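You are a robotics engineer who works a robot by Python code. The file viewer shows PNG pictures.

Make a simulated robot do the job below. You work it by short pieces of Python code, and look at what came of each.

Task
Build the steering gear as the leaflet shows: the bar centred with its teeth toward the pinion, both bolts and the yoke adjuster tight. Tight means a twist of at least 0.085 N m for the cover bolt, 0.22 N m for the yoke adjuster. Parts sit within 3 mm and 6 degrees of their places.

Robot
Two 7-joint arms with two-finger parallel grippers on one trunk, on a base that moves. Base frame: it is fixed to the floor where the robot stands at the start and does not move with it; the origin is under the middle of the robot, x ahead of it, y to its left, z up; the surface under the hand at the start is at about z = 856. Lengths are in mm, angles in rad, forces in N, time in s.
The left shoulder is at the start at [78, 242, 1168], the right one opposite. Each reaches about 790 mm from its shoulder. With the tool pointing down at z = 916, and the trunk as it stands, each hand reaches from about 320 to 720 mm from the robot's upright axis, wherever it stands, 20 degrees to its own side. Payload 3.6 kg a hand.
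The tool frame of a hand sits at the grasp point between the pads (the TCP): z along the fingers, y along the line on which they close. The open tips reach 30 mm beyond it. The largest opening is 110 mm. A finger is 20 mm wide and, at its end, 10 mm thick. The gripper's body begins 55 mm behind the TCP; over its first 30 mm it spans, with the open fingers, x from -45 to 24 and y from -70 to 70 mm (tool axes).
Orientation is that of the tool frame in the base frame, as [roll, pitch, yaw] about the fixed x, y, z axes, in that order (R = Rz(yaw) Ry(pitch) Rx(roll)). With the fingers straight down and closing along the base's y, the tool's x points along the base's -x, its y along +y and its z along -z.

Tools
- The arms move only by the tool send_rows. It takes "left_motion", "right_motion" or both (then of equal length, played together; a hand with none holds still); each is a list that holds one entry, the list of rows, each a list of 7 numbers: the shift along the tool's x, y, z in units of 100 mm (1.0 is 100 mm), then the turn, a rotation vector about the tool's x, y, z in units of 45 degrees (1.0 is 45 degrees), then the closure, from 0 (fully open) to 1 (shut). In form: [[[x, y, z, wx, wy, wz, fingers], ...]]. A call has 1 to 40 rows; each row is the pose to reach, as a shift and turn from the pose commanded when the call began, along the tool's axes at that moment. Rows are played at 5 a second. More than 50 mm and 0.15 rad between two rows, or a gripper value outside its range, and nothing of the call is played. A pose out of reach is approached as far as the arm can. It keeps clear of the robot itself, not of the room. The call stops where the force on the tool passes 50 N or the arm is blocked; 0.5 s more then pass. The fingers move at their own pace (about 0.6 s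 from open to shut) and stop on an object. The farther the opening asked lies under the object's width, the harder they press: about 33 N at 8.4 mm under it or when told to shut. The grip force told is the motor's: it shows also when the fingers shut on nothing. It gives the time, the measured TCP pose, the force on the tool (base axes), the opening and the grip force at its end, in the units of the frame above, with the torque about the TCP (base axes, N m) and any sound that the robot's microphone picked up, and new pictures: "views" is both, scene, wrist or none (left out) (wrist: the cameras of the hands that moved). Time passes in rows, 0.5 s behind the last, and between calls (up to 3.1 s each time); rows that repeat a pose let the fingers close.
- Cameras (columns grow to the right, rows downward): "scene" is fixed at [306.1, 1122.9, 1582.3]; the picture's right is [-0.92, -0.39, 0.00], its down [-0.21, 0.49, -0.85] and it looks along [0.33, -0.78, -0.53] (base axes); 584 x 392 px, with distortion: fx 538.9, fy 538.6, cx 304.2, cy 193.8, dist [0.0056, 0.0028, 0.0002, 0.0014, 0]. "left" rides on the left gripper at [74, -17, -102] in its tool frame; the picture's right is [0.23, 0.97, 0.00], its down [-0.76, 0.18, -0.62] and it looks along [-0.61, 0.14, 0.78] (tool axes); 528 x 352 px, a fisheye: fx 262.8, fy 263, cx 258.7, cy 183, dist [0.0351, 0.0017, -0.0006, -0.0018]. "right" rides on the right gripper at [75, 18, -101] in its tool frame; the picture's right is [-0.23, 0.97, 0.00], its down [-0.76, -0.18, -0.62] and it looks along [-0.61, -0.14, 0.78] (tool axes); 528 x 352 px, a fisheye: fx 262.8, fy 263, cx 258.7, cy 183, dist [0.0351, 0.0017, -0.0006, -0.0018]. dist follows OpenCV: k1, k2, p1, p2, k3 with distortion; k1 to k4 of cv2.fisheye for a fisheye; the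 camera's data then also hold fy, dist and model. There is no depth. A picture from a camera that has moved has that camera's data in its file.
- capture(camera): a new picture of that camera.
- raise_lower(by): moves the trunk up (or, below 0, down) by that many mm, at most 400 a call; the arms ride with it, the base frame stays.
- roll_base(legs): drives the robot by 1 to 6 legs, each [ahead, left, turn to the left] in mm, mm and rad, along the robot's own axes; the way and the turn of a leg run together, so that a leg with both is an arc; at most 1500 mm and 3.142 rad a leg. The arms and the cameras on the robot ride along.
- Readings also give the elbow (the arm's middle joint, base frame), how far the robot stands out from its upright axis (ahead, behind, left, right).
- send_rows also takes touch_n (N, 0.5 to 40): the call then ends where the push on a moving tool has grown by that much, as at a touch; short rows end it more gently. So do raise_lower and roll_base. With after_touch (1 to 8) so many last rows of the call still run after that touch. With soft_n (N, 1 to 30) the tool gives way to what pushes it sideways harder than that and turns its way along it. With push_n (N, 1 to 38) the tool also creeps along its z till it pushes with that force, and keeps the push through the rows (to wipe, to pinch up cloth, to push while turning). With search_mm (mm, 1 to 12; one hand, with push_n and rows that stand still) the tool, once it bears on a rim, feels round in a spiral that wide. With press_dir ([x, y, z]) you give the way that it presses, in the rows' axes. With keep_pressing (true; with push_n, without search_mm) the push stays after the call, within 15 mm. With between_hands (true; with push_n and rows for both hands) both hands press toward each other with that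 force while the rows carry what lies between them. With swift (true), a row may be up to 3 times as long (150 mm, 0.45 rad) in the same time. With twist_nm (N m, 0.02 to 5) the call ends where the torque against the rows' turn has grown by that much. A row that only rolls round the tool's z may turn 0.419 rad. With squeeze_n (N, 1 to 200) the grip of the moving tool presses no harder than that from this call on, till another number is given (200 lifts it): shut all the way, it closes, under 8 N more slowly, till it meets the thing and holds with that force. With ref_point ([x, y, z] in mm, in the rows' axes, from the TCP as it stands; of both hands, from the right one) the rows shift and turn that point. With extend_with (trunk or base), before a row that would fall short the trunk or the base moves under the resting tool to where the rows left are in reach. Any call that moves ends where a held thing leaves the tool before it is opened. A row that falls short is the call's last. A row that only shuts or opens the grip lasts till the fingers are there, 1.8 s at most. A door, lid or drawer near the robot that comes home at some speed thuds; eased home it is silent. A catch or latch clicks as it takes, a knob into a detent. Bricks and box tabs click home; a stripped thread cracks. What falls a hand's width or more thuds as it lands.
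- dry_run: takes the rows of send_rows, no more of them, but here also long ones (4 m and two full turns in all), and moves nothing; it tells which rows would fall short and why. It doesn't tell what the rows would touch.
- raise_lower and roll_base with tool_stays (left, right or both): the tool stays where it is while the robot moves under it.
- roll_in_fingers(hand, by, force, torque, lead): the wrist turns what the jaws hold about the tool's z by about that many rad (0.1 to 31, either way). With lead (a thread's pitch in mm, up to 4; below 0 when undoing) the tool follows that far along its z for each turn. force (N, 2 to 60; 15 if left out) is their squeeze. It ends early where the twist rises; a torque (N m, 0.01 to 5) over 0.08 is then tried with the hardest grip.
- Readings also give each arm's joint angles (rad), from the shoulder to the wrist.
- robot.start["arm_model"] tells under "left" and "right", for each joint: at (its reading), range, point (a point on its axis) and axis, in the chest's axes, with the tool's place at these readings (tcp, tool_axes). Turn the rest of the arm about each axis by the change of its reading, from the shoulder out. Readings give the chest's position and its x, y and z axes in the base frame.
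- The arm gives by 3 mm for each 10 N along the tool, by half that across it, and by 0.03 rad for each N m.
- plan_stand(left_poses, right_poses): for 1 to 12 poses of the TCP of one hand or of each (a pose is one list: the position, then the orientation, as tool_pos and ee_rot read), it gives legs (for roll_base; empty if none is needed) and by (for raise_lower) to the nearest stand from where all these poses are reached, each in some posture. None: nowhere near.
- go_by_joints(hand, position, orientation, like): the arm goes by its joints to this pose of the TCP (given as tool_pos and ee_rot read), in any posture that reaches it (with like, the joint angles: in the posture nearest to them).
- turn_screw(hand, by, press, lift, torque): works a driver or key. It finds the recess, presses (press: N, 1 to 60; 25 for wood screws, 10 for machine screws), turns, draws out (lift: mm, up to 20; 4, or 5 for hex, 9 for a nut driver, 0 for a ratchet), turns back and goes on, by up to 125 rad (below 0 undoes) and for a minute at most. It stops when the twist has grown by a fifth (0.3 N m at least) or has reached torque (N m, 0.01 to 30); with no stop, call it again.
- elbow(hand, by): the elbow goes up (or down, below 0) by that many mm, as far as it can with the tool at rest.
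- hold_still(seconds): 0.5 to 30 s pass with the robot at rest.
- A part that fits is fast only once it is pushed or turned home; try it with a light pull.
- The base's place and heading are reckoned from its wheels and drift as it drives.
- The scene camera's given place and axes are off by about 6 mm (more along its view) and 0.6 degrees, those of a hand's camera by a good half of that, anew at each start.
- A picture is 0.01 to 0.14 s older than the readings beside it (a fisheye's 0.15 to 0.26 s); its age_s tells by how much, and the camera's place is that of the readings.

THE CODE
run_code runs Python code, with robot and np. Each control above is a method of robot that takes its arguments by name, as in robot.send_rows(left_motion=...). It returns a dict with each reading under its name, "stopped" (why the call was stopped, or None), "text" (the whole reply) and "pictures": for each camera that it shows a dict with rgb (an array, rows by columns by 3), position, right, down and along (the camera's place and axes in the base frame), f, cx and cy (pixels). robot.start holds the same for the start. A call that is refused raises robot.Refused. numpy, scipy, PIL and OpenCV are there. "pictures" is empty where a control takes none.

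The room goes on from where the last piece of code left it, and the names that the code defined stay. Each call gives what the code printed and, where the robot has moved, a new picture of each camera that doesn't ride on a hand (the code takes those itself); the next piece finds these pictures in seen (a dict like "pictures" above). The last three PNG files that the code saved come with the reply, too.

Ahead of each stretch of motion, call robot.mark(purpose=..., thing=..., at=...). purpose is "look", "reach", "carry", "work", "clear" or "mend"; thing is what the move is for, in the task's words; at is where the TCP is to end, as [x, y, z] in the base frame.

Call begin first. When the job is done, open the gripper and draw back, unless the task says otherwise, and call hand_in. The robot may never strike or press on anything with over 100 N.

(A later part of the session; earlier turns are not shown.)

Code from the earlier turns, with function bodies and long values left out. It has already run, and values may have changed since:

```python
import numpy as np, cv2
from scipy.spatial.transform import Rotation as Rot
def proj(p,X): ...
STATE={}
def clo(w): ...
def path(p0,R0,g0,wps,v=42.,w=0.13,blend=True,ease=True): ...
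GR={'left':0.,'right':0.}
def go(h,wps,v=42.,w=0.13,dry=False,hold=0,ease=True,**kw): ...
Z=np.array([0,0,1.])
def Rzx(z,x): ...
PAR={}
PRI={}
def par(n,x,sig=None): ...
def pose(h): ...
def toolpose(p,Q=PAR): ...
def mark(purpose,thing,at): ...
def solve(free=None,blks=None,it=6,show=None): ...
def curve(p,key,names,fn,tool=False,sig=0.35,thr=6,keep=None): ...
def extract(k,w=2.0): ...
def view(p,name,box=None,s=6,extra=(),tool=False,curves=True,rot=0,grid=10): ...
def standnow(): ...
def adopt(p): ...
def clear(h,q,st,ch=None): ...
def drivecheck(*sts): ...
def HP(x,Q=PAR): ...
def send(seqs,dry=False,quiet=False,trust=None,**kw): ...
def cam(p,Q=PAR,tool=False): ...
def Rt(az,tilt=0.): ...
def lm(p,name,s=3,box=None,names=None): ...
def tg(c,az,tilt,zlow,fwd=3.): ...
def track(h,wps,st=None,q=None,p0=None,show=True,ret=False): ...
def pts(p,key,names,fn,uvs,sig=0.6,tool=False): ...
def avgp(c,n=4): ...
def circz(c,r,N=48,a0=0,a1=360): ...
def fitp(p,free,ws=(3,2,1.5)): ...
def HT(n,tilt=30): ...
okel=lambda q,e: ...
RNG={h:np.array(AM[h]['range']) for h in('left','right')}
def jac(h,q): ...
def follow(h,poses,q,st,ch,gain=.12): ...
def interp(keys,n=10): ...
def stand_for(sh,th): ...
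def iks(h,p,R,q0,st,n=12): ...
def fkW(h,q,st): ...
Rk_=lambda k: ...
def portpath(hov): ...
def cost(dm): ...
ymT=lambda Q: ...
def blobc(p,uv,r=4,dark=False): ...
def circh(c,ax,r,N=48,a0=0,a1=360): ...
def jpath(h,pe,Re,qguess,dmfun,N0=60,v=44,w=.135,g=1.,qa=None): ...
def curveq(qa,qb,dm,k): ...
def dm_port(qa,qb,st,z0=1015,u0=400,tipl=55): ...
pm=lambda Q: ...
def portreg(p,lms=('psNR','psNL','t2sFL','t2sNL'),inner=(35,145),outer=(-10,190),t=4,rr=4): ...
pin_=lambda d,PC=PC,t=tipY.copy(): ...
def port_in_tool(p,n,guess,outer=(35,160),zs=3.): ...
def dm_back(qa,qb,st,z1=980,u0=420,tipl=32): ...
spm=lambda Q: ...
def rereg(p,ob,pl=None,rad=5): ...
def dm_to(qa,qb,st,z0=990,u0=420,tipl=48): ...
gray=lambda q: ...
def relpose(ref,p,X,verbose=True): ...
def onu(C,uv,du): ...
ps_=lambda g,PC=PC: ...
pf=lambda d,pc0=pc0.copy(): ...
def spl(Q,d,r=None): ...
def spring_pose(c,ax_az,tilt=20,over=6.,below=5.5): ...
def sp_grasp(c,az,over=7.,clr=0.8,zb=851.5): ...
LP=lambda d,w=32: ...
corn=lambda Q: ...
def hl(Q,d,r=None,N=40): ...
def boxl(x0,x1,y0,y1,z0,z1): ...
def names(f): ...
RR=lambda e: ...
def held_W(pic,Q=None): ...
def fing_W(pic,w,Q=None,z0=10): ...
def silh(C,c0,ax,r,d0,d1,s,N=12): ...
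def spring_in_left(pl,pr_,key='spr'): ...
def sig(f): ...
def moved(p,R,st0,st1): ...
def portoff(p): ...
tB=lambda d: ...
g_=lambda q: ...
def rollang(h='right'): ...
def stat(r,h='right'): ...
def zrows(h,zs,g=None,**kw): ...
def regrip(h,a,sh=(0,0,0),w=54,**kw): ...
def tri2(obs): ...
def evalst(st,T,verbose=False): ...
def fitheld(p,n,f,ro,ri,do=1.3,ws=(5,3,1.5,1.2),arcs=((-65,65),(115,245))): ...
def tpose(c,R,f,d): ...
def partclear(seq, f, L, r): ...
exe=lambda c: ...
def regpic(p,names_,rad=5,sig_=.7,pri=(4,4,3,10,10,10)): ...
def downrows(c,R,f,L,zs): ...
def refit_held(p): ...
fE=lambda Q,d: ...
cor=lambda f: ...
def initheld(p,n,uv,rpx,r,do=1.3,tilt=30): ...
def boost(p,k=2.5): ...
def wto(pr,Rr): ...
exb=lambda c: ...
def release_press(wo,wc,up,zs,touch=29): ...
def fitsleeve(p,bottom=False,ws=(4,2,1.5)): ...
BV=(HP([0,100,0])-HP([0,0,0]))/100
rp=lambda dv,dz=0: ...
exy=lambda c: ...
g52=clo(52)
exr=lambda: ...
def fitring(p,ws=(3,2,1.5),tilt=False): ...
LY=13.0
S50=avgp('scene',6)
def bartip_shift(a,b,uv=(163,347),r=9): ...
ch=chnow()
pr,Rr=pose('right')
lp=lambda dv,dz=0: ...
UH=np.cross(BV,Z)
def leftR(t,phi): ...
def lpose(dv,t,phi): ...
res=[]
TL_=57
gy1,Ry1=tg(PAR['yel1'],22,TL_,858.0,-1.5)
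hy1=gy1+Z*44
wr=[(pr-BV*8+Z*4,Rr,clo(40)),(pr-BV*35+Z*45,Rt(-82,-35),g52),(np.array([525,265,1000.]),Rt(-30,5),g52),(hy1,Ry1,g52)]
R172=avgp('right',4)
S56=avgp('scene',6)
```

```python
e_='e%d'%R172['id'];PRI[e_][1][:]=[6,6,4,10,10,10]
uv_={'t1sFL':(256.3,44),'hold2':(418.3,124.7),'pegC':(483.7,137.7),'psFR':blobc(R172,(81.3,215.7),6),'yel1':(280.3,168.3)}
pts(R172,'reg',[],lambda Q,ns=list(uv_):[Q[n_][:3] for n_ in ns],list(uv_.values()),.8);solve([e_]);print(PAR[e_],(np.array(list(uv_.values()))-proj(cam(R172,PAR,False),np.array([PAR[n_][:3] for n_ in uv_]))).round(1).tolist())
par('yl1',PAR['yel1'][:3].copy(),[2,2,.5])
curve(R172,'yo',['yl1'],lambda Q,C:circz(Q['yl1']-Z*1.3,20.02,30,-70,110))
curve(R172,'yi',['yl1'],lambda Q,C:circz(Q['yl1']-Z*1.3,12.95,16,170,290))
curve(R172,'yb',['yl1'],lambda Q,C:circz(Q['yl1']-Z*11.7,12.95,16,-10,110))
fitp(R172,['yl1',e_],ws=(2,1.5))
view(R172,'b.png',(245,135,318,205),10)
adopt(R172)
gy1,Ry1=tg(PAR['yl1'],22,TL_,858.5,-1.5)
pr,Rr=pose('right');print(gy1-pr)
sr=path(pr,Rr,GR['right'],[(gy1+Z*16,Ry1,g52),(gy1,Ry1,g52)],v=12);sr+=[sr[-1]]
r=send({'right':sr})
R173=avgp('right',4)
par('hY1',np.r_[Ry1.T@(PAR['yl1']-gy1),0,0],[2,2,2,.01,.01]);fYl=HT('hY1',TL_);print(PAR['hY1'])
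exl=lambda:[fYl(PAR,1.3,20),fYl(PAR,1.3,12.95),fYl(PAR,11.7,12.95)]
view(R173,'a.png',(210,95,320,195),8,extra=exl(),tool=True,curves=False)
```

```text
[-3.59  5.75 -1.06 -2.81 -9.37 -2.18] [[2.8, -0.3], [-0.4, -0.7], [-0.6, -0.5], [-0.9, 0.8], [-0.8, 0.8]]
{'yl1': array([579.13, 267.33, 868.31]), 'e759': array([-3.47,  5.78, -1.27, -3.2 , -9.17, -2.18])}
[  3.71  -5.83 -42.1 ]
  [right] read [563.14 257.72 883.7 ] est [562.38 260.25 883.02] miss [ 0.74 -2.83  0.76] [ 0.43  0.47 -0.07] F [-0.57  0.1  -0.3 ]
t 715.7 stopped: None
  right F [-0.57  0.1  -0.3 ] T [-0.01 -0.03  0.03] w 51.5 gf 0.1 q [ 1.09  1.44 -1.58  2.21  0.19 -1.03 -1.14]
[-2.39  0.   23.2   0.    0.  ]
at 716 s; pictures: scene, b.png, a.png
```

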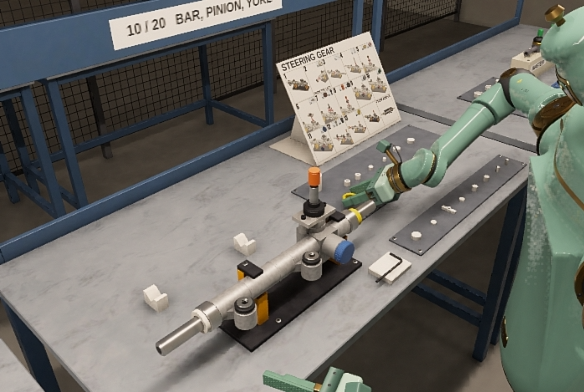

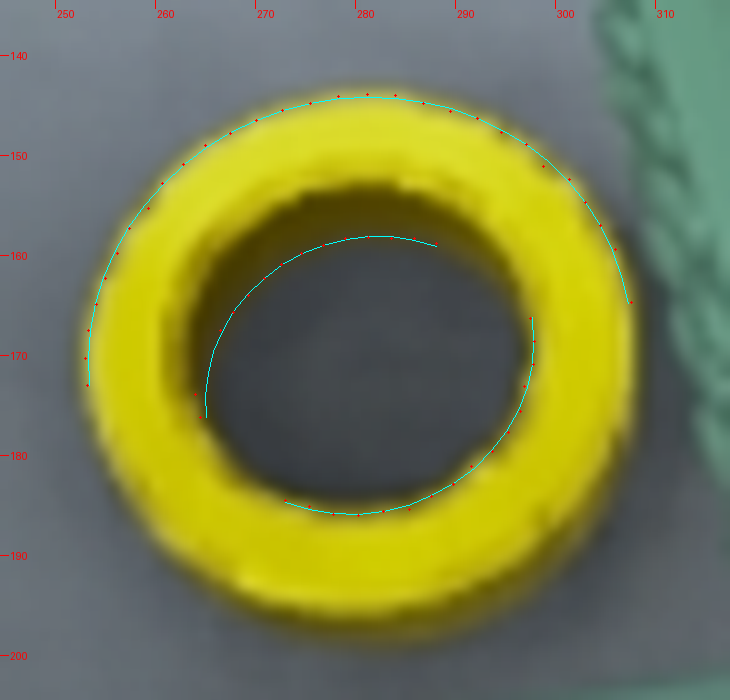

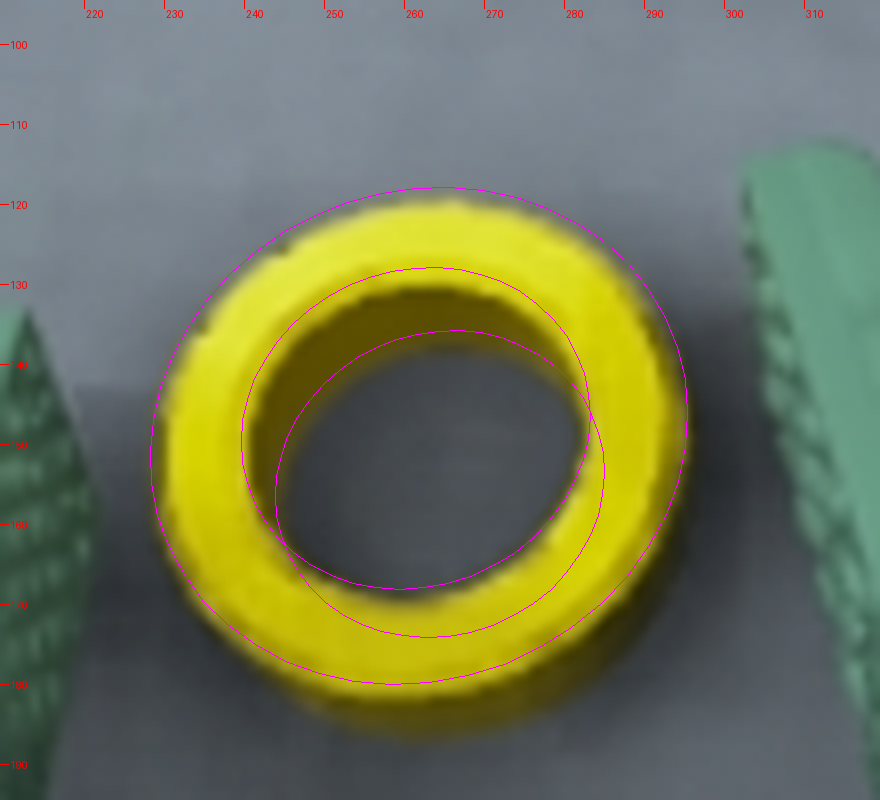

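```python
import inspect
print(pose('right'), standnow() if callable(standnow) else standnow)
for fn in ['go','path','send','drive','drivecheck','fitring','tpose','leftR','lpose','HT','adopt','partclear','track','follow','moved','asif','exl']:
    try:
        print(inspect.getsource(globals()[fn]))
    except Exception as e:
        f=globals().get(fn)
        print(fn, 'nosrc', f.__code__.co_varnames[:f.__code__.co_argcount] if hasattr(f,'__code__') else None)
```

```text
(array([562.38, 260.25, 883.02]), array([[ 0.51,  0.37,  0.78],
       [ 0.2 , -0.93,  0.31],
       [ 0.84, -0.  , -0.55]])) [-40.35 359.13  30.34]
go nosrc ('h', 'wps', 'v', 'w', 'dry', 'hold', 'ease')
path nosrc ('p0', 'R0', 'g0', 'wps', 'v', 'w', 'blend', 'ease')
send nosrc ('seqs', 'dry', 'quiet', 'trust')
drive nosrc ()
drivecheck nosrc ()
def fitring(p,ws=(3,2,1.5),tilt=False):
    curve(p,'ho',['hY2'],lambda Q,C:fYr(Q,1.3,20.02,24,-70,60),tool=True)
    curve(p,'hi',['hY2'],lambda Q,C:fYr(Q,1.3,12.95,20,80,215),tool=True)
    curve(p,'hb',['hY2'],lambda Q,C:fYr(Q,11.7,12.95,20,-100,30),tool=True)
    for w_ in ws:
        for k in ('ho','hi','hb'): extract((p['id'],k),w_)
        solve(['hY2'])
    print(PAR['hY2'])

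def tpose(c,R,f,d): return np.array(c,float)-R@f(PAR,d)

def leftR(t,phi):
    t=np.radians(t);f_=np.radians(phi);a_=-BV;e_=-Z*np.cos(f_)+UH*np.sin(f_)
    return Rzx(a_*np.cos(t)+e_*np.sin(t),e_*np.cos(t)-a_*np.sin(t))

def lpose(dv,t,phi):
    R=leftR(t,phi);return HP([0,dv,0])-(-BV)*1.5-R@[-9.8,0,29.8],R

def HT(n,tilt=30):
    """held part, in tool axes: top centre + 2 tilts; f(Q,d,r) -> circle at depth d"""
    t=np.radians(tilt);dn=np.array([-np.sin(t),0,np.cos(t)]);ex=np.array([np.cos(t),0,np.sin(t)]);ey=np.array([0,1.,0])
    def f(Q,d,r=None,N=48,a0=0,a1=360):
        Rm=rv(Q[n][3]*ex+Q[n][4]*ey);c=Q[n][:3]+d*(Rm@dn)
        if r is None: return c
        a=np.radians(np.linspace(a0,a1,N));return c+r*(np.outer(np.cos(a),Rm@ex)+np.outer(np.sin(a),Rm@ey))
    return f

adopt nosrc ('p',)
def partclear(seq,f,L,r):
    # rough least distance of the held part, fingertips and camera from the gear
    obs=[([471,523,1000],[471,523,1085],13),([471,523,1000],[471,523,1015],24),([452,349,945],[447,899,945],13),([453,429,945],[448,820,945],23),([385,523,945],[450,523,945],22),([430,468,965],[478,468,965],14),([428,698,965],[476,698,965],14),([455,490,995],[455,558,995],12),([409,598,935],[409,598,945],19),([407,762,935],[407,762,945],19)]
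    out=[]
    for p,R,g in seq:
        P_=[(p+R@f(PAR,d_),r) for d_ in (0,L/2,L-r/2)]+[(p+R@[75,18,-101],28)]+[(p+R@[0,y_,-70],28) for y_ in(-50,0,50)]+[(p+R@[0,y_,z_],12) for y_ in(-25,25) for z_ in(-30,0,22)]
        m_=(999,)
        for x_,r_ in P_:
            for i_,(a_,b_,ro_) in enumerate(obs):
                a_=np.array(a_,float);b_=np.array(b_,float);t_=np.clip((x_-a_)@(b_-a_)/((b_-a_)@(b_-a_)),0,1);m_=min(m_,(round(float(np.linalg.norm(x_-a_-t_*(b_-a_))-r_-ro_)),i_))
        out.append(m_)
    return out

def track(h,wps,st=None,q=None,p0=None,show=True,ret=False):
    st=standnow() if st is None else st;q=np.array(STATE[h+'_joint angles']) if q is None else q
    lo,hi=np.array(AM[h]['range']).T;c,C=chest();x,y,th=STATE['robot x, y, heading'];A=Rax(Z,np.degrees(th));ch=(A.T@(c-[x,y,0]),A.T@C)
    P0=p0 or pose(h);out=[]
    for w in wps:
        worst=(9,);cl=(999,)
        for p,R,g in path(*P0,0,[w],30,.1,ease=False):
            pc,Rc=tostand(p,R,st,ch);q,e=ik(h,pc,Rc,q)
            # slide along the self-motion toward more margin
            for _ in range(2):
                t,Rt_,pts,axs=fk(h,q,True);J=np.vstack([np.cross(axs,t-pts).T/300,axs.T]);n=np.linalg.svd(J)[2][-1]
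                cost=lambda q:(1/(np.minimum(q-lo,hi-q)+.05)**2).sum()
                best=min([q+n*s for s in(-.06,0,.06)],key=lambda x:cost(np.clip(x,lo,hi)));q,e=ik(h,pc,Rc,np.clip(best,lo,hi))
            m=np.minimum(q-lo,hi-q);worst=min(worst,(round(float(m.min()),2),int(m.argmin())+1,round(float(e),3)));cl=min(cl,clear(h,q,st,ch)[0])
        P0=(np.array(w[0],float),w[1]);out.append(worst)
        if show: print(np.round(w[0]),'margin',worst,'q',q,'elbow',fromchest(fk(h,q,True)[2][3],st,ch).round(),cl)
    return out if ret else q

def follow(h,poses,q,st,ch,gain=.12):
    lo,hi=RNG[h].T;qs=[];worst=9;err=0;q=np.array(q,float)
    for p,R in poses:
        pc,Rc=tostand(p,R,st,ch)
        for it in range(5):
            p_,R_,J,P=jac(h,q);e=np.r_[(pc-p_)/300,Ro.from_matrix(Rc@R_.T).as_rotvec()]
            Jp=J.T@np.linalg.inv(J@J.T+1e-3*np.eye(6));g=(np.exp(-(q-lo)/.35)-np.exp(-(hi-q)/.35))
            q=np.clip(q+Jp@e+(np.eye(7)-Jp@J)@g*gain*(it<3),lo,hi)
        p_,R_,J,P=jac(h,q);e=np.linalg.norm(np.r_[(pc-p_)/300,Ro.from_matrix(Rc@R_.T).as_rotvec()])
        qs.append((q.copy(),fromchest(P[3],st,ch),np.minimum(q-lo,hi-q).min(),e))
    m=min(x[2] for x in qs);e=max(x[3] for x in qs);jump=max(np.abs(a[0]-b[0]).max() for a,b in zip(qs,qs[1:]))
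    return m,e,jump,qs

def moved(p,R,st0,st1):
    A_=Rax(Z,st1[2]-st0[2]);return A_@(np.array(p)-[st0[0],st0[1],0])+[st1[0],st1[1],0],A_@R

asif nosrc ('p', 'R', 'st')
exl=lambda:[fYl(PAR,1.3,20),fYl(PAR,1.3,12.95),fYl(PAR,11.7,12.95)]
at 716 s; pictures: none, as the robot has not moved
```

```python
p0,R0_=pose('right')
st0=standnow();print(st0,STATE['right_joint angles'],STATE['left_joint angles'])
print(pose('left')[0])
def simplan(carry,st1,phi,show=True):
    q=track('right',[(p0+[0,0,45],R0_,1),(*carry,1)],show=show)
    pc,Rc=moved(*carry,st0,st1)
    Rl=leftR(57,phi);ph=tpose(HP([0,375.2+18,0]),Rl,fYl,LY);pe=tpose(HP([0,302.4,0]),Rl,fYl,LY)
    if show: print('after drive',pc.round(),'hover',ph.round(),'turn',np.degrees(Rot.from_matrix(Rl@Rc.T).magnitude()).round())
    return track('right',[(ph+[-10,10,25],Rl,1),(ph,Rl,1),(pe,Rl,1)],st=st1,q=q,p0=(pc,Rc,),show=show,ret=True)
for carry in [((np.array([400,230,1030.]),Rt(15,15)))]:
    for st1 in [(-50,850,25),(-50,900,20)]:
        for phi in (25,40):
            print(st1,phi);simplan(carry,np.array(st1,float),phi)
```

```text
[-40.35 359.13  30.34] [1.093, 1.445, -1.583, 2.208, 0.192, -1.033, -1.143] [0.59, 1.288, -1.115, 2.297, 1.963, 1.066, 1.649]
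[232.19 845.15 975.76]
(-50, 850, 25) 25
[562. 260. 928.] margin (0.22, 4, 0.0) q [ 1.    1.51 -1.36  2.3   0.36 -1.06 -1.27] elbow [ 338.  -57. 1141.] (29, 'palm', 'bar')
[ 400.  230. 1030.] margin (0.0, 4, 0.043) q [ 0.47  1.81 -0.17  2.51  2.05 -1.64 -1.36] elbow [ 306.  -69. 1243.] (35, 'palm', 'bar')
after drive [ 376.  680. 1030.] hover [439. 944. 962.] turn 85.0
[429. 954. 987.] margin (0.0, 1, 0.048) q [-1.15  2.57  1.28  1.74  2.58 -2.56 -1.61] elbow [ 428.  646. 1230.] (73, 'palm', 'bar')
[439. 944. 962.] margin (0.0, 1, 0.463) q [-1.15  2.57  1.22  1.74  2.44 -2.43 -1.72] elbow [ 429.  645. 1228.] (56, 'palm', 'bar')
[440. 853. 962.] margin (0.0, 1, 0.158) q [-1.15  2.57  1.14  1.96  2.34 -2.38 -1.78] elbow [ 429.  645. 1226.] (42, 'palm', 'bar')
(-50, 850, 25) 40
[562. 260. 928.] margin (0.22, 4, 0.0) q [ 1.    1.51 -1.36  2.3   0.36 -1.06 -1.27] elbow [ 338.  -57. 1141.] (29, 'palm', 'bar')
[ 400.  230. 1030.] margin (0.0, 4, 0.043) q [ 0.47  1.81 -0.17  2.51  2.05 -1.64 -1.36] elbow [ 306.  -69. 1243.] (35, 'palm', 'bar')
after drive [ 376.  680. 1030.] hover [435. 944. 959.] turn 84.0
[425. 954. 984.] margin (0.0, 1, 0.02) q [-1.15  2.57  1.25  1.85  2.7  -2.86 -1.11] elbow [ 428.  646. 1229.] (60, 'palm', 'bar')
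[435. 944. 959.] margin (0.0, 1, 0.52) q [-1.15  2.57  1.18  1.84  2.48 -2.66 -1.29] elbow [ 429.  645. 1228.] (43, 'palm', 'bar')
[436. 853. 959.] margin (0.0, 1, 0.22) q [-1.15  2.57  1.1   2.05  2.35 -2.59 -1.36] elbow [ 429.  644. 1225.] (31, 'palm', 'bar')
(-50, 900, 20) 25
[562. 260. 928.] margin (0.22, 4, 0.0) q [ 1.    1.51 -1.36  2.3   0.36 -1.06 -1.27] elbow [ 338.  -57. 1141.] (29, 'palm', 'bar')
[ 400.  230. 1030.] margin (0.0, 4, 0.043) q [ 0.47  1.81 -0.17  2.51  2.05 -1.64 -1.36] elbow [ 306.  -69. 1243.] (35, 'palm', 'bar')
after drive [ 360.  694. 1030.] hover [439. 944. 962.] turn 89.0
[429. 954. 987.] margin (0.0, 1, 0.055) q [-1.15  2.57  1.28  1.82  2.52 -2.55 -1.65] elbow [ 409.  655. 1230.] (73, 'palm', 'bar')
[439. 944. 962.] margin (0.0, 1, 0.425) q [-1.15  2.57  1.21  1.81  2.38 -2.42 -1.77] elbow [ 409.  654. 1228.] (53, 'palm', 'bar')
[440. 853. 962.] margin (0.0, 1, 0.123) q [-1.15  2.57  1.13  2.01  2.26 -2.35 -1.86] elbow [ 409.  654. 1226.] (43, 'palm', 'bar')
(-50, 900, 20) 40
[562. 260. 928.] margin (0.22, 4, 0.0) q [ 1.    1.51 -1.36  2.3   0.36 -1.06 -1.27] elbow [ 338.  -57. 1141.] (29, 'palm', 'bar')
[ 400.  230. 1030.] margin (0.0, 4, 0.043) q [ 0.47  1.81 -0.17  2.51  2.05 -1.64 -1.36] elbow [ 306.  -69. 1243.] (35, 'palm', 'bar')
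after drive [ 360.  694. 1030.] hover [435. 944. 959.] turn 88.0
[425. 954. 984.] margin (0.0, 1, 0.033) q [-1.15  2.57  1.24  1.93  2.63 -2.83 -1.16] elbow [ 409.  655. 1229.] (59, 'palm', 'bar')
[435. 944. 959.] margin (0.0, 1, 0.48) q [-1.15  2.57  1.18  1.92  2.41 -2.65 -1.33] elbow [ 409.  654. 1227.] (40, 'palm', 'bar')
[436. 853. 959.] margin (0.0, 1, 0.18) q [-1.15  2.57  1.08  2.11  2.24 -2.55 -1.45] elbow [ 409.  653. 1225.] (34, 'palm', 'bar')
at 716 s; pictures: none, as the robot has not moved
```

```python
import itertools
q0=np.array(STATE['right_joint angles'])
def seqof(pa,Ra,wps): return [(p,R) for p,R,g in path(pa,Ra,1,[(w[0],w[1],1) for w in wps],30,.1,ease=False)]
res=[]
for st1 in [np.array(s,float) for s in [(-50,850,25),(-50,900,20),(-60,900,35)]]:
  for cp in [(530,250,1160),(560,330,1160),(520,420,1160),(600,250,1160)]:
    for (az,tl) in [(15,15),(22,40),(-20,30),(-40,45),(-70,35)]:
        Rc=Rt(az,tl);cp_=np.array(cp,float)
        m1,e1,j1,qs=follow('right',seqof(p0,R0_,[(p0+[0,0,50],R0_),(cp_,Rc)]),q0,st0,ch)
        if m1<.05 or e1>.01: continue
        pc,Rcc=moved(cp_,Rc,st0,st1)
        for phi in (30,):
            Rl=leftR(57,phi);ph=tpose(HP([0,375.2+18,0]),Rl,fYl,LY);pe=tpose(HP([0,302.4,0]),Rl,fYl,LY)
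            m2,e2,j2,qs2=follow('right',seqof(pc,Rcc,[(ph+[-5,15,45],Rl),(ph,Rl),(pe,Rl)]),qs[-1][0],st1,ch)
            res.append((round(min(m1,m2),2),round(m1,2),round(m2,2),round(e2,3),round(max(j1,j2),2),tuple(st1),cp,az,tl,qs[-1][0].round(2),qs2[-1][0].round(2)))
for r in sorted(res,key=lambda r:-r[0])[:15]: print(r)
print(len(res),RNG['right'].T)
```

```text
(np.float64(0.2), np.float64(0.2), np.float64(0.37), np.float64(0.0), np.float64(0.32), (np.float64(-50.0), np.float64(850.0), np.float64(25.0)), (600, 250, 1160), 15, 15, array([ 1.92,  1.16, -1.23,  1.68,  2.42, -2.4 , -1.47]), array([ 2.  ,  0.37, -2.1 ,  1.97,  2.28, -2.29, -1.76]))
(np.float64(0.2), np.float64(0.2), np.float64(0.42), np.float64(0.0), np.float64(0.32), (np.float64(-50.0), np.float64(900.0), np.float64(20.0)), (600, 250, 1160), 15, 15, array([ 1.92,  1.16, -1.23,  1.68,  2.42, -2.4 , -1.47]), array([ 1.99,  0.41, -2.09,  2.03,  2.21, -2.29, -1.81]))
(np.float64(0.2), np.float64(0.2), np.float64(0.25), np.float64(0.0), np.float64(0.32), (np.float64(-60.0), np.float64(900.0), np.float64(35.0)), (600, 250, 1160), 15, 15, array([ 1.92,  1.16, -1.23,  1.68,  2.42, -2.4 , -1.47]), array([ 2.07,  0.78, -2.22,  2.26,  2.23, -2.35, -1.64]))
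(np.float64(0.18), np.float64(0.18), np.float64(0.37), np.float64(0.0), np.float64(0.32), (np.float64(-50.0), np.float64(850.0), np.float64(25.0)), (560, 330, 1160), 15, 15, array([ 2.  ,  1.01, -1.34,  1.78,  2.44, -2.34, -1.25]), array([ 2.  ,  0.37, -2.1 ,  1.97,  2.28, -2.29, -1.76]))
(np.float64(0.18), np.float64(0.18), np.float64(0.37), np.float64(0.0), np.float64(0.21), (np.float64(-50.0), np.float64(850.0), np.float64(25.0)), (600, 250, 1160), 22, 40, array([ 1.66,  1.38, -1.01,  2.03,  1.86, -1.83, -1.83]), array([ 2.  ,  0.37, -2.1 ,  1.97,  2.28, -2.29, -1.75]))
(np.float64(0.18), np.float64(0.18), np.float64(0.4), np.float64(0.0), np.float64(0.32), (np.float64(-50.0), np.float64(900.0), np.float64(20.0)), (560, 330, 1160), 15, 15, array([ 2.  ,  1.01, -1.34,  1.78,  2.44, -2.34, -1.25]), array([ 1.99,  0.41, -2.09,  2.03,  2.21, -2.29, -1.81]))
(np.float64(0.18), np.float64(0.18), np.float64(0.4), np.float64(0.0), np.float64(0.21), (np.float64(-50.0), np.float64(900.0), np.float64(20.0)), (600, 250, 1160), 22, 40, array([ 1.66,  1.38, -1.01,  2.03,  1.86, -1.83, -1.83]), array([ 1.99,  0.41, -2.09,  2.03,  2.21, -2.3 , -1.8 ]))
(np.float64(0.18), np.float64(0.18), np.float64(0.25), np.float64(0.0), np.float64(0.32), (np.float64(-60.0), np.float64(900.0), np.float64(35.0)), (560, 330, 1160), 15, 15, array([ 2.  ,  1.01, -1.34,  1.78,  2.44, -2.34, -1.25]), array([ 2.07,  0.78, -2.22,  2.26,  2.23, -2.35, -1.64]))
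(np.float64(0.18), np.float64(0.18), np.float64(0.25), np.float64(0.0), np.float64(0.21), (np.float64(-60.0), np.float64(900.0), np.float64(35.0)), (600, 250, 1160), 22, 40, array([ 1.66,  1.38, -1.01,  2.03,  1.86, -1.83, -1.83]), array([ 2.06,  0.78, -2.21,  2.26,  2.23, -2.36, -1.63]))
(np.float64(0.17), np.float64(0.17), np.float64(0.33), np.float64(0.0), np.float64(0.24), (np.float64(-50.0), np.float64(850.0), np.float64(25.0)), (600, 250, 1160), -20, 30, array([ 1.97,  1.13, -1.35,  1.86,  2.25, -2.54, -0.68]), array([ 2.  ,  0.37, -2.1 ,  1.97,  2.28, -2.29, -1.76]))
(np.float64(0.17), np.float64(0.17), np.float64(0.33), np.float64(0.0), np.float64(0.24), (np.float64(-50.0), np.float64(900.0), np.float64(20.0)), (600, 250, 1160), -20, 30, array([ 1.97,  1.13, -1.35,  1.86,  2.25, -2.54, -0.68]), array([ 1.99,  0.41, -2.09,  2.03,  2.21, -2.29, -1.8 ]))
(np.float64(0.17), np.float64(0.17), np.float64(0.25), np.float64(0.0), np.float64(0.24), (np.float64(-60.0), np.float64(900.0), np.float64(35.0)), (600, 250, 1160), -20, 30, array([ 1.97,  1.13, -1.35,  1.86,  2.25, -2.54, -0.68]), array([ 2.07,  0.78, -2.22,  2.26,  2.23, -2.35, -1.64]))
(np.float64(0.16), np.float64(0.16), np.float64(0.35), np.float64(0.0), np.float64(0.27), (np.float64(-50.0), np.float64(850.0), np.float64(25.0)), (520, 420, 1160), 15, 15, array([ 2.05,  0.77, -1.43,  1.76,  2.43, -2.27, -1.08]), array([ 2.  ,  0.37, -2.1 ,  1.97,  2.28, -2.29, -1.76]))
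(np.float64(0.16), np.float64(0.16), np.float64(0.22), np.float64(0.0), np.float64(0.17), (np.float64(-50.0), np.float64(850.0), np.float64(25.0)), (600, 250, 1160), -70, 35, array([ 2.46,  0.8 , -2.19,  1.55,  2.62, -2.55,  0.14]), array([ 2.  ,  0.37, -2.1 ,  1.97,  2.28, -2.29, -1.76]))
(np.float64(0.16), np.float64(0.16), np.float64(0.38), np.float64(0.0), np.float64(0.27), (np.float64(-50.0), np.float64(900.0), np.float64(20.0)), (520, 420, 1160), 15, 15, array([ 2.05,  0.77, -1.43,  1.76,  2.43, -2.27, -1.08]), array([ 1.99,  0.41, -2.09,  2.03,  2.21, -2.29, -1.81]))
57 [[-1.15 -0.4  -2.57  0.03 -2.86 -2.86 -3.  ]
 [ 2.97  2.57  2.57  2.51  2.86  2.86  3.  ]]
at 716 s; pictures: none, as the robot has not moved
```

```python
mark('reach','left yellow ring',p0)
r=go('right',[(p0,R0_,1.0)],hold=4)
mark('carry','left yellow ring',p0+[0,0,50])
r=go('right',[(p0+[0,0,50],R0_,1.0)],v=25)
R174=avgp('right');S57=avgp('scene')
view(R174,'a.png',(150,60,400,300),4,extra=exl(),tool=True,curves=False)
from PIL import Image
Image.fromarray(S57['rgb']).resize((1168,784)).save('b.png')
```

```text
[right] read [564.28 258.63 883.9 ] est [562.57 260.09 883.11] miss [ 1.84 -1.68  0.88] [ 0.34  0.38 -0.05] F [ 0.17 -0.17  0.64]
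t 717.3 stopped: None
  right F [0.  0.  1.3] T [ 0.03 -0.04  0.  ] w 38.7 gf 32.8 q [ 1.09  1.44 -1.58  2.21  0.2  -1.04 -1.14]
  [right] read [563.04 258.13 933.9 ] est [562.45 260.04 933.11] miss [ 0.59 -2.14  0.88] [ 0.3   0.6  -0.18] F [-0.15 -0.16  0.5 ]
t 718.4 stopped: None
  right F [-0.15 -0.16  0.5 ] T [-0.01  0.02 -0.01] w 38.7 gf 33.5 q [ 1.17  1.52 -1.51  2.31  0.4  -1.06 -1.28]
at 718 s; pictures: scene, a.png, b.png
```

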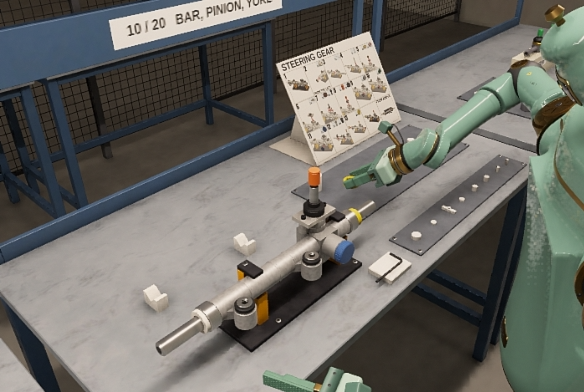

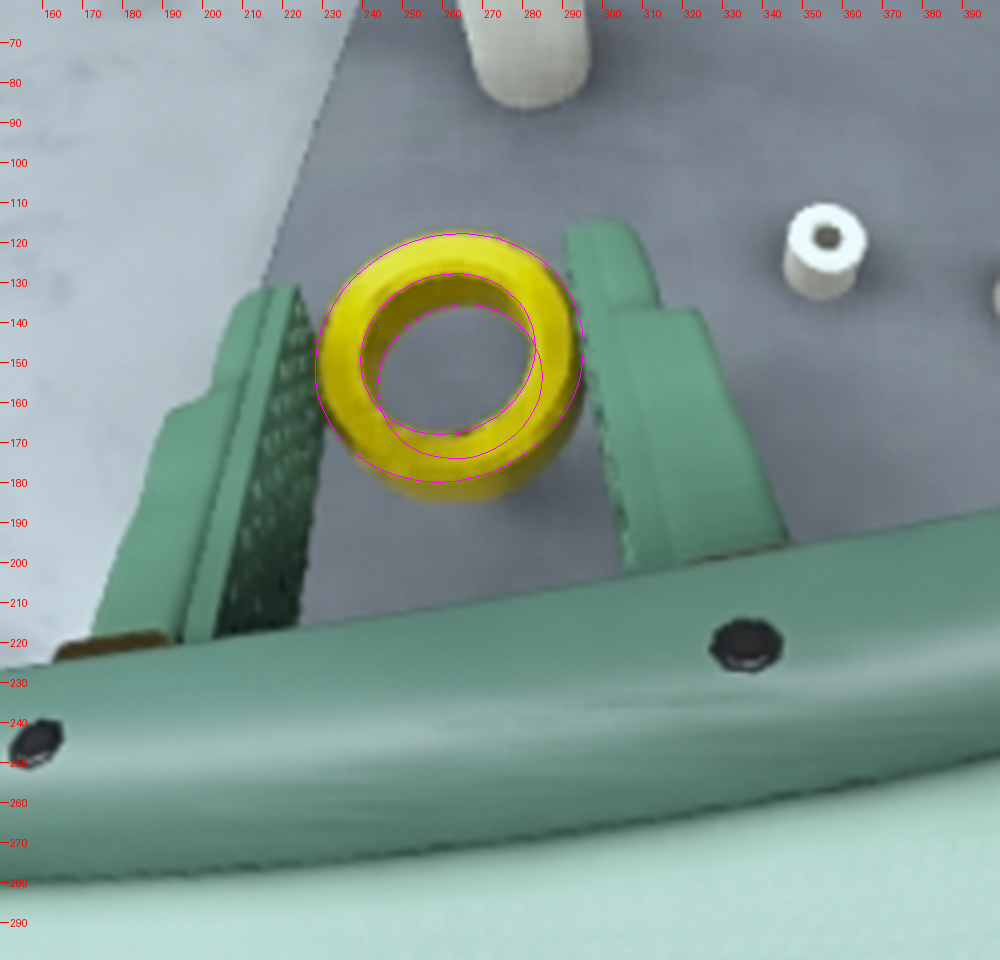

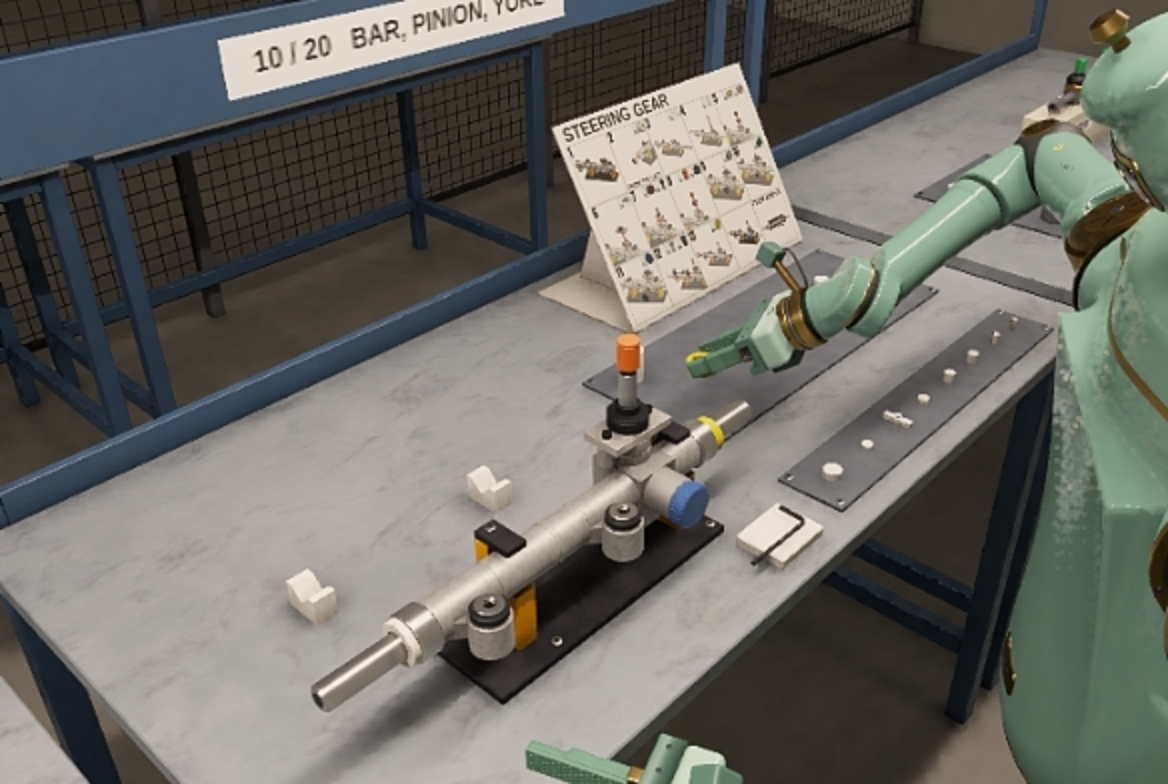

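```python
def fitring1(p,ws=(3,2,1.5)):
    curve(p,'ho',['hY1'],lambda Q,C:fYl(Q,1.3,20.02,24,-70,60),tool=True)
    curve(p,'hi',['hY1'],lambda Q,C:fYl(Q,1.3,12.95,20,80,215),tool=True)
    curve(p,'hb',['hY1'],lambda Q,C:fYl(Q,11.7,12.95,20,-100,30),tool=True)
    for w_ in ws:
        for k in ('ho','hi','hb'): extract((p['id'],k),w_)
        solve(['hY1'])
    print(PAR['hY1'])
print(PRI['hY1'],PRI['hY2'],PAR['hY2'])
fitring1(R174)
view(R174,'a.png',(210,100,320,200),9,extra=exl(),tool=True,curves=True)
p1,R1_=pose('right')
wA=(np.array([555,310,1030.]),Rt(18,22),1);wB=(np.array([560,330,1160.]),Rt(15,15),1)
sq=path(p1,R1_,1,[wA,wB],42,.13)
print(partclear(sq,fYl,13,20))
send({'right':sq},dry=True)
q_=track('right',[wA,wB])
```

```text
(array([-2.39,  0.  , 23.2 ,  0.  ,  0.  ]), array([2.  , 2.  , 2.  , 0.01, 0.01])) (array([-1.81, -0.  , 23.04,  0.  ,  0.  ]), array([2.  , 1.  , 1.5 , 0.01, 0.01])) [-0.75 -0.18 22.94  0.   -0.  ]
[-2.81 -0.32 23.93 -0.    0.  ]
[(40, 2), (49, 2), (65, 2), (85, 2), (92, 2), (98, 2), (121, 2), (148, 2), (166, 0), (172, 0)]
every row is in reach
[ 555.  310. 1030.] margin (0.2, 4, 0.0) q [ 1.4   1.19 -1.05  2.08  1.89 -1.99 -1.46] elbow [ 408.   19. 1136.] (38, 'palm', 'bar')
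[ 560.  330. 1160.] margin (0.45, 5, 0.0) q [ 2.14  1.02 -1.53  1.78  2.41 -2.2  -1.35] elbow [ 423.   61. 1243.] (138, 'palm', 'pinion')
at 718 s; pictures: scene, a.png
```

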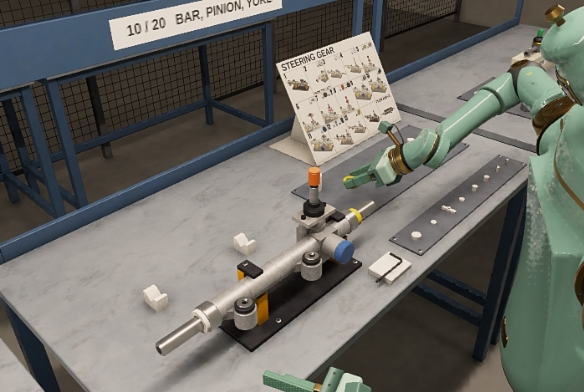

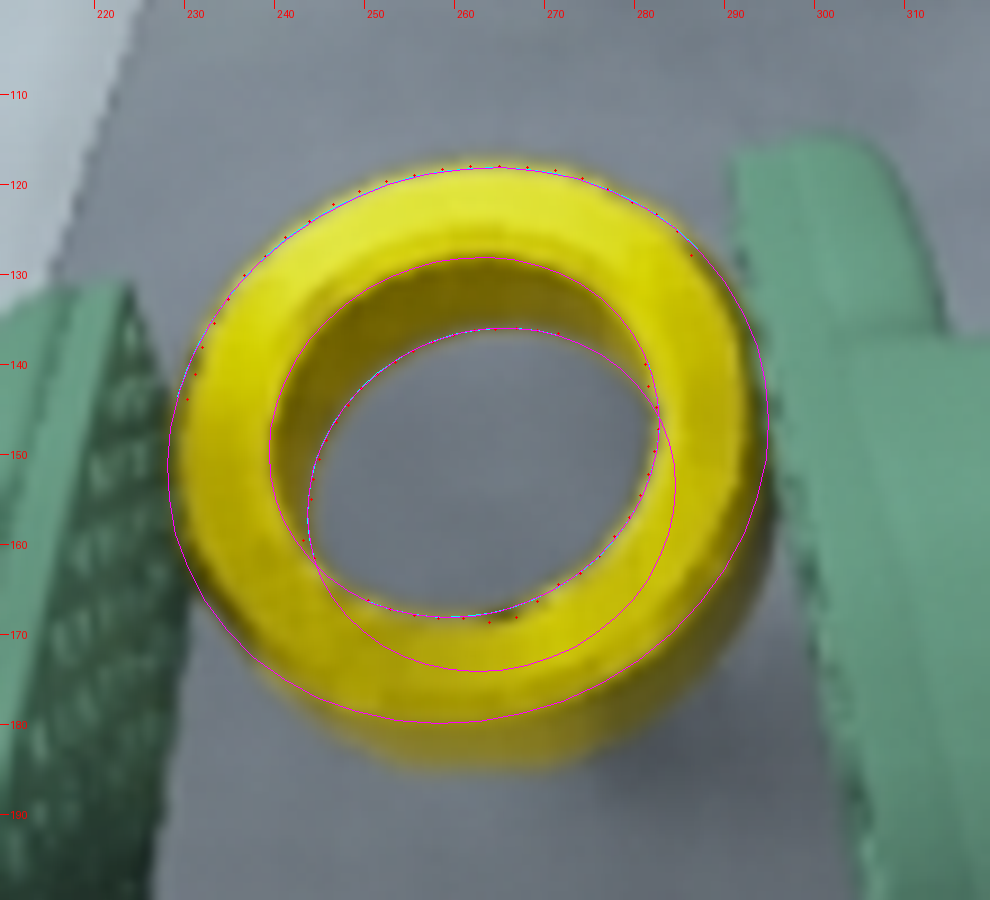

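```python
mark('carry','left yellow ring',wA[0])
r=go('right',[(np.array([552,345,1030.]),Rt(18,20),1)],v=36)
R175=avgp('right')
ex_=[circh(HP([0,-94.1,0]),BV,23),circh(HP([0,-94.1,0]),BV,20),circh(HP([0,-107.1,0]),BV,20),circh(HP([0,-174.8,0]),BV,12.5)]
view(R175,'a.png',(0,0,528,352),2,extra=ex_,curves=False)
uv=proj(cam(R175,PAR,False),HP([0,-100,0])[None])[0];print(uv)
view(R175,'b.png',(int(uv[0])-50,int(uv[1])-40,int(uv[0])+50,int(uv[1])+40),10,curves=False)
```

```text
[right] read [ 553.86  342.92 1030.66] est [ 552.56  344.37 1030.2 ] miss [ 1.79 -2.14  0.67] [-0.19  0.16  0.05] F [-0.19 -0.07 -1.1 ]
t 720.2 stopped: None
  right F [-0.19 -0.07 -1.1 ] T [0.02 0.01 0.01] w 38.7 gf 32.7 q [ 1.74  1.1  -1.43  2.01  1.92 -1.88 -1.43]
[176.14 230.93]
at 720 s; pictures: scene, a.png, b.png
```

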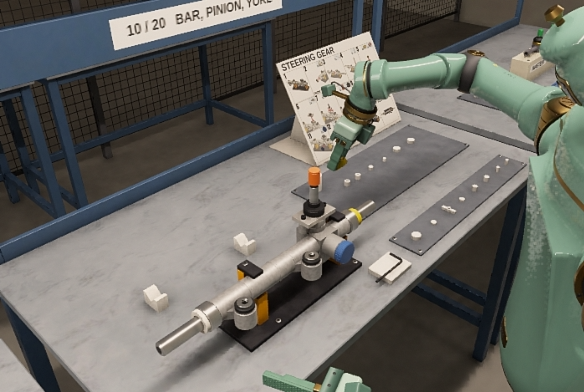

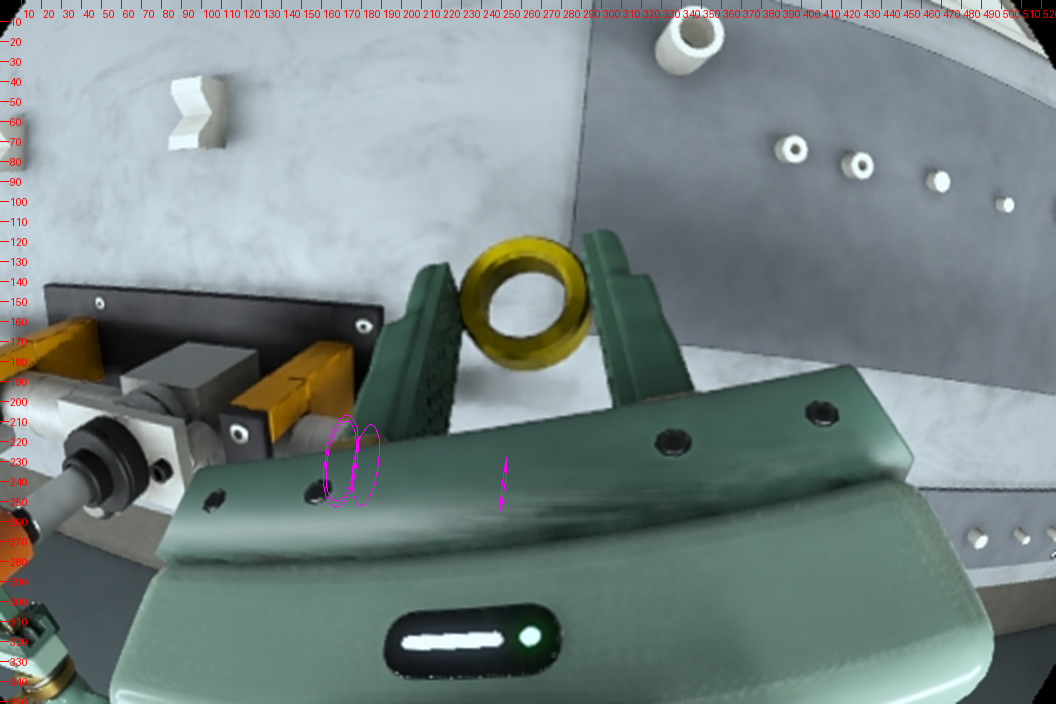

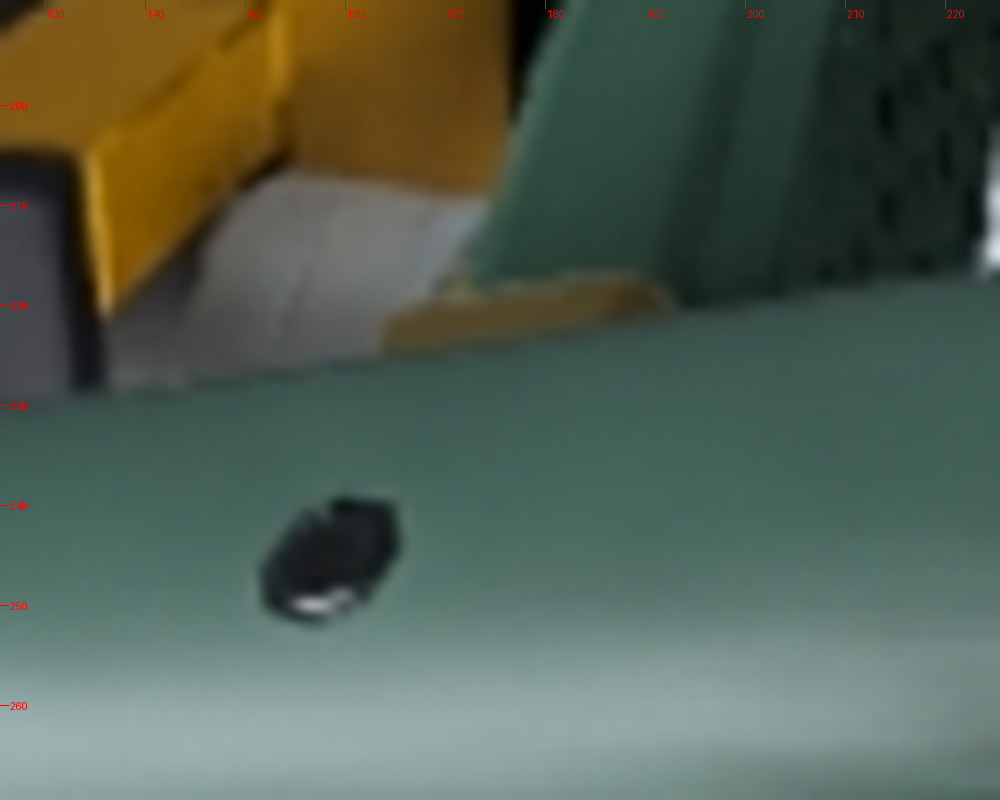

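```python
st1=np.array([-50,880,22.])
q1=np.array(STATE['right_joint angles']);p1,R1_=pose('right')
cm=cam(R175,PAR,False);pt,Rtt=toolpose(R175,PAR)
def pxat(p,R,X): return proj(cm,(pt+Rtt@(R.T@(X-p)))[None])[0]
for cp,az,tl in [((560,330,1160),15,15),((520,330,1150),15,8),((500,300,1150),15,5),((520,380,1150),15,0),((490,360,1150),10,0),((480,340,1150),10,5)]:
    Rc=Rt(az,tl);cp=np.array(cp,float)
    m1,e1,j1,qs=follow('right',seqof(p1,R1_,[(cp,Rc)]),q1,st0,ch)
    pc,Rcc=moved(cp,Rc,st0,st1)
    Rl=leftR(57,30);ph=tpose(HP([0,375.2+18,0]),Rl,fYl,LY);pe=tpose(HP([0,302.4,0]),Rl,fYl,LY)
    m2,e2,j2,qs2=follow('right',seqof(pc,Rcc,[(ph+[-5,15,45],Rl),(ph,Rl),(pe,Rl)]),qs[-1][0],st1,ch)
    print(cp,az,tl,'px',pxat(cp,Rc,HP([0,-100,0])).round(),round(m1,2),round(m2,2),pc.round(),qs2[-1][0].round(2))
print(moved(*pose('left'),st0,st1)[0])
```

```text
[ 560.  330. 1160.] 15 15 px [201. 180.] 0.44 0.4 [ 540.  764. 1160.] [ 2.    0.39 -2.1   2.01  2.24 -2.29 -1.78]
[ 520.  330. 1150.] 15 8 px [193. 138.] 0.27 0.27 [ 500.  770. 1150.] [ 2.    0.39 -2.1   2.01  2.24 -2.29 -1.78]
[ 500.  300. 1150.] 15 5 px [168. 116.] 0.16 0.17 [ 476.  743. 1150.] [ 2.    0.39 -2.1   2.01  2.24 -2.29 -1.79]
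[ 520.  380. 1150.] 15 0 px [225. 117.] 0.15 0.15 [ 507.  819. 1150.] [ 2.    0.39 -2.1   2.01  2.24 -2.29 -1.79]
[ 490.  360. 1150.] 10 0 px [211.  99.] 0.11 0.12 [ 475.  804. 1150.] [ 2.    0.39 -2.1   2.01  2.24 -2.29 -1.79]
[ 480.  340. 1150.] 10 5 px [199. 106.] 0.17 0.18 [ 462.  786. 1150.] [ 2.    0.39 -2.1   2.01  2.24 -2.29 -1.79]
[ 290.18 1321.33  975.76]
at 720 s; pictures: none, as the robot has not moved
```

```python
cp=np.array([535,310,1160.]);Rc=Rt(15,10)
mark('carry','left yellow ring',cp)
r=go('right',[(cp,Rc,1)],v=42)
R176=avgp('right',6)
view(R176,'a.png',(0,0,528,352),2,extra=ex_,curves=False)
uv=proj(cam(R176,PAR,False),HP([0,-100,0])[None])[0];print(uv)
view(R176,'b.png',(int(uv[0])-35,int(uv[1])-28,int(uv[0])+35,int(uv[1])+28),14,curves=False)
st1=np.array([-50,860,25.]);drivecheck(st1)
print(moved(*pose('left'),st0,st1)[0],moved(*pose('right'),st0,st1)[0])
```

```text
[right] read [ 536.93  306.82 1162.  ] est [ 535.58  309.05 1160.6 ] miss [ 1.82 -3.23  2.  ] [0.3  0.08 0.08] F [ 0.08 -0.5   0.2 ]
t 721.7 stopped: None
  right F [ 0.08 -0.5   0.2 ] T [-0.01 -0.03 -0.04] w 38.6 gf 33.4 q [ 2.13  1.07 -1.49  1.82  2.59 -2.34 -1.25]
[183.55 149.7 ]
[-40. 359.  30.] (133, 'palm', 'bench') (186, 'palm', 'pinion')
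[-42. 422.  30.] (130, 'palm', 'bench') (148, 'palm', 'pinion')
[-43. 484.  29.] (128, 'palm', 'bench') (122, 'palm', 'pinion')
[-44. 547.  28.] (126, 'palm', 'bench') (113, 'palm', 'pinion')
[-45. 610.  28.] (123, 'palm', 'bench') (116, 'palm', 'pinion')
[-46. 672.  27.] (121, 'palm', 'bench') (119, 'palm', 'pinion')
[-48. 735.  26.] (119, 'palm', 'bench') (131, 'palm', 'pinion')
[-49. 797.  26.] (117, 'palm', 'bench') (125, 'upper', 'pinion')
[-50. 860.  25.] (115, 'palm', 'bench') (113, 'upper', 'pinion')
[ 266.62 1318.53  975.76] [ 518.76  756.5  1160.6 ]
at 722 s; pictures: scene, a.png, b.png
```

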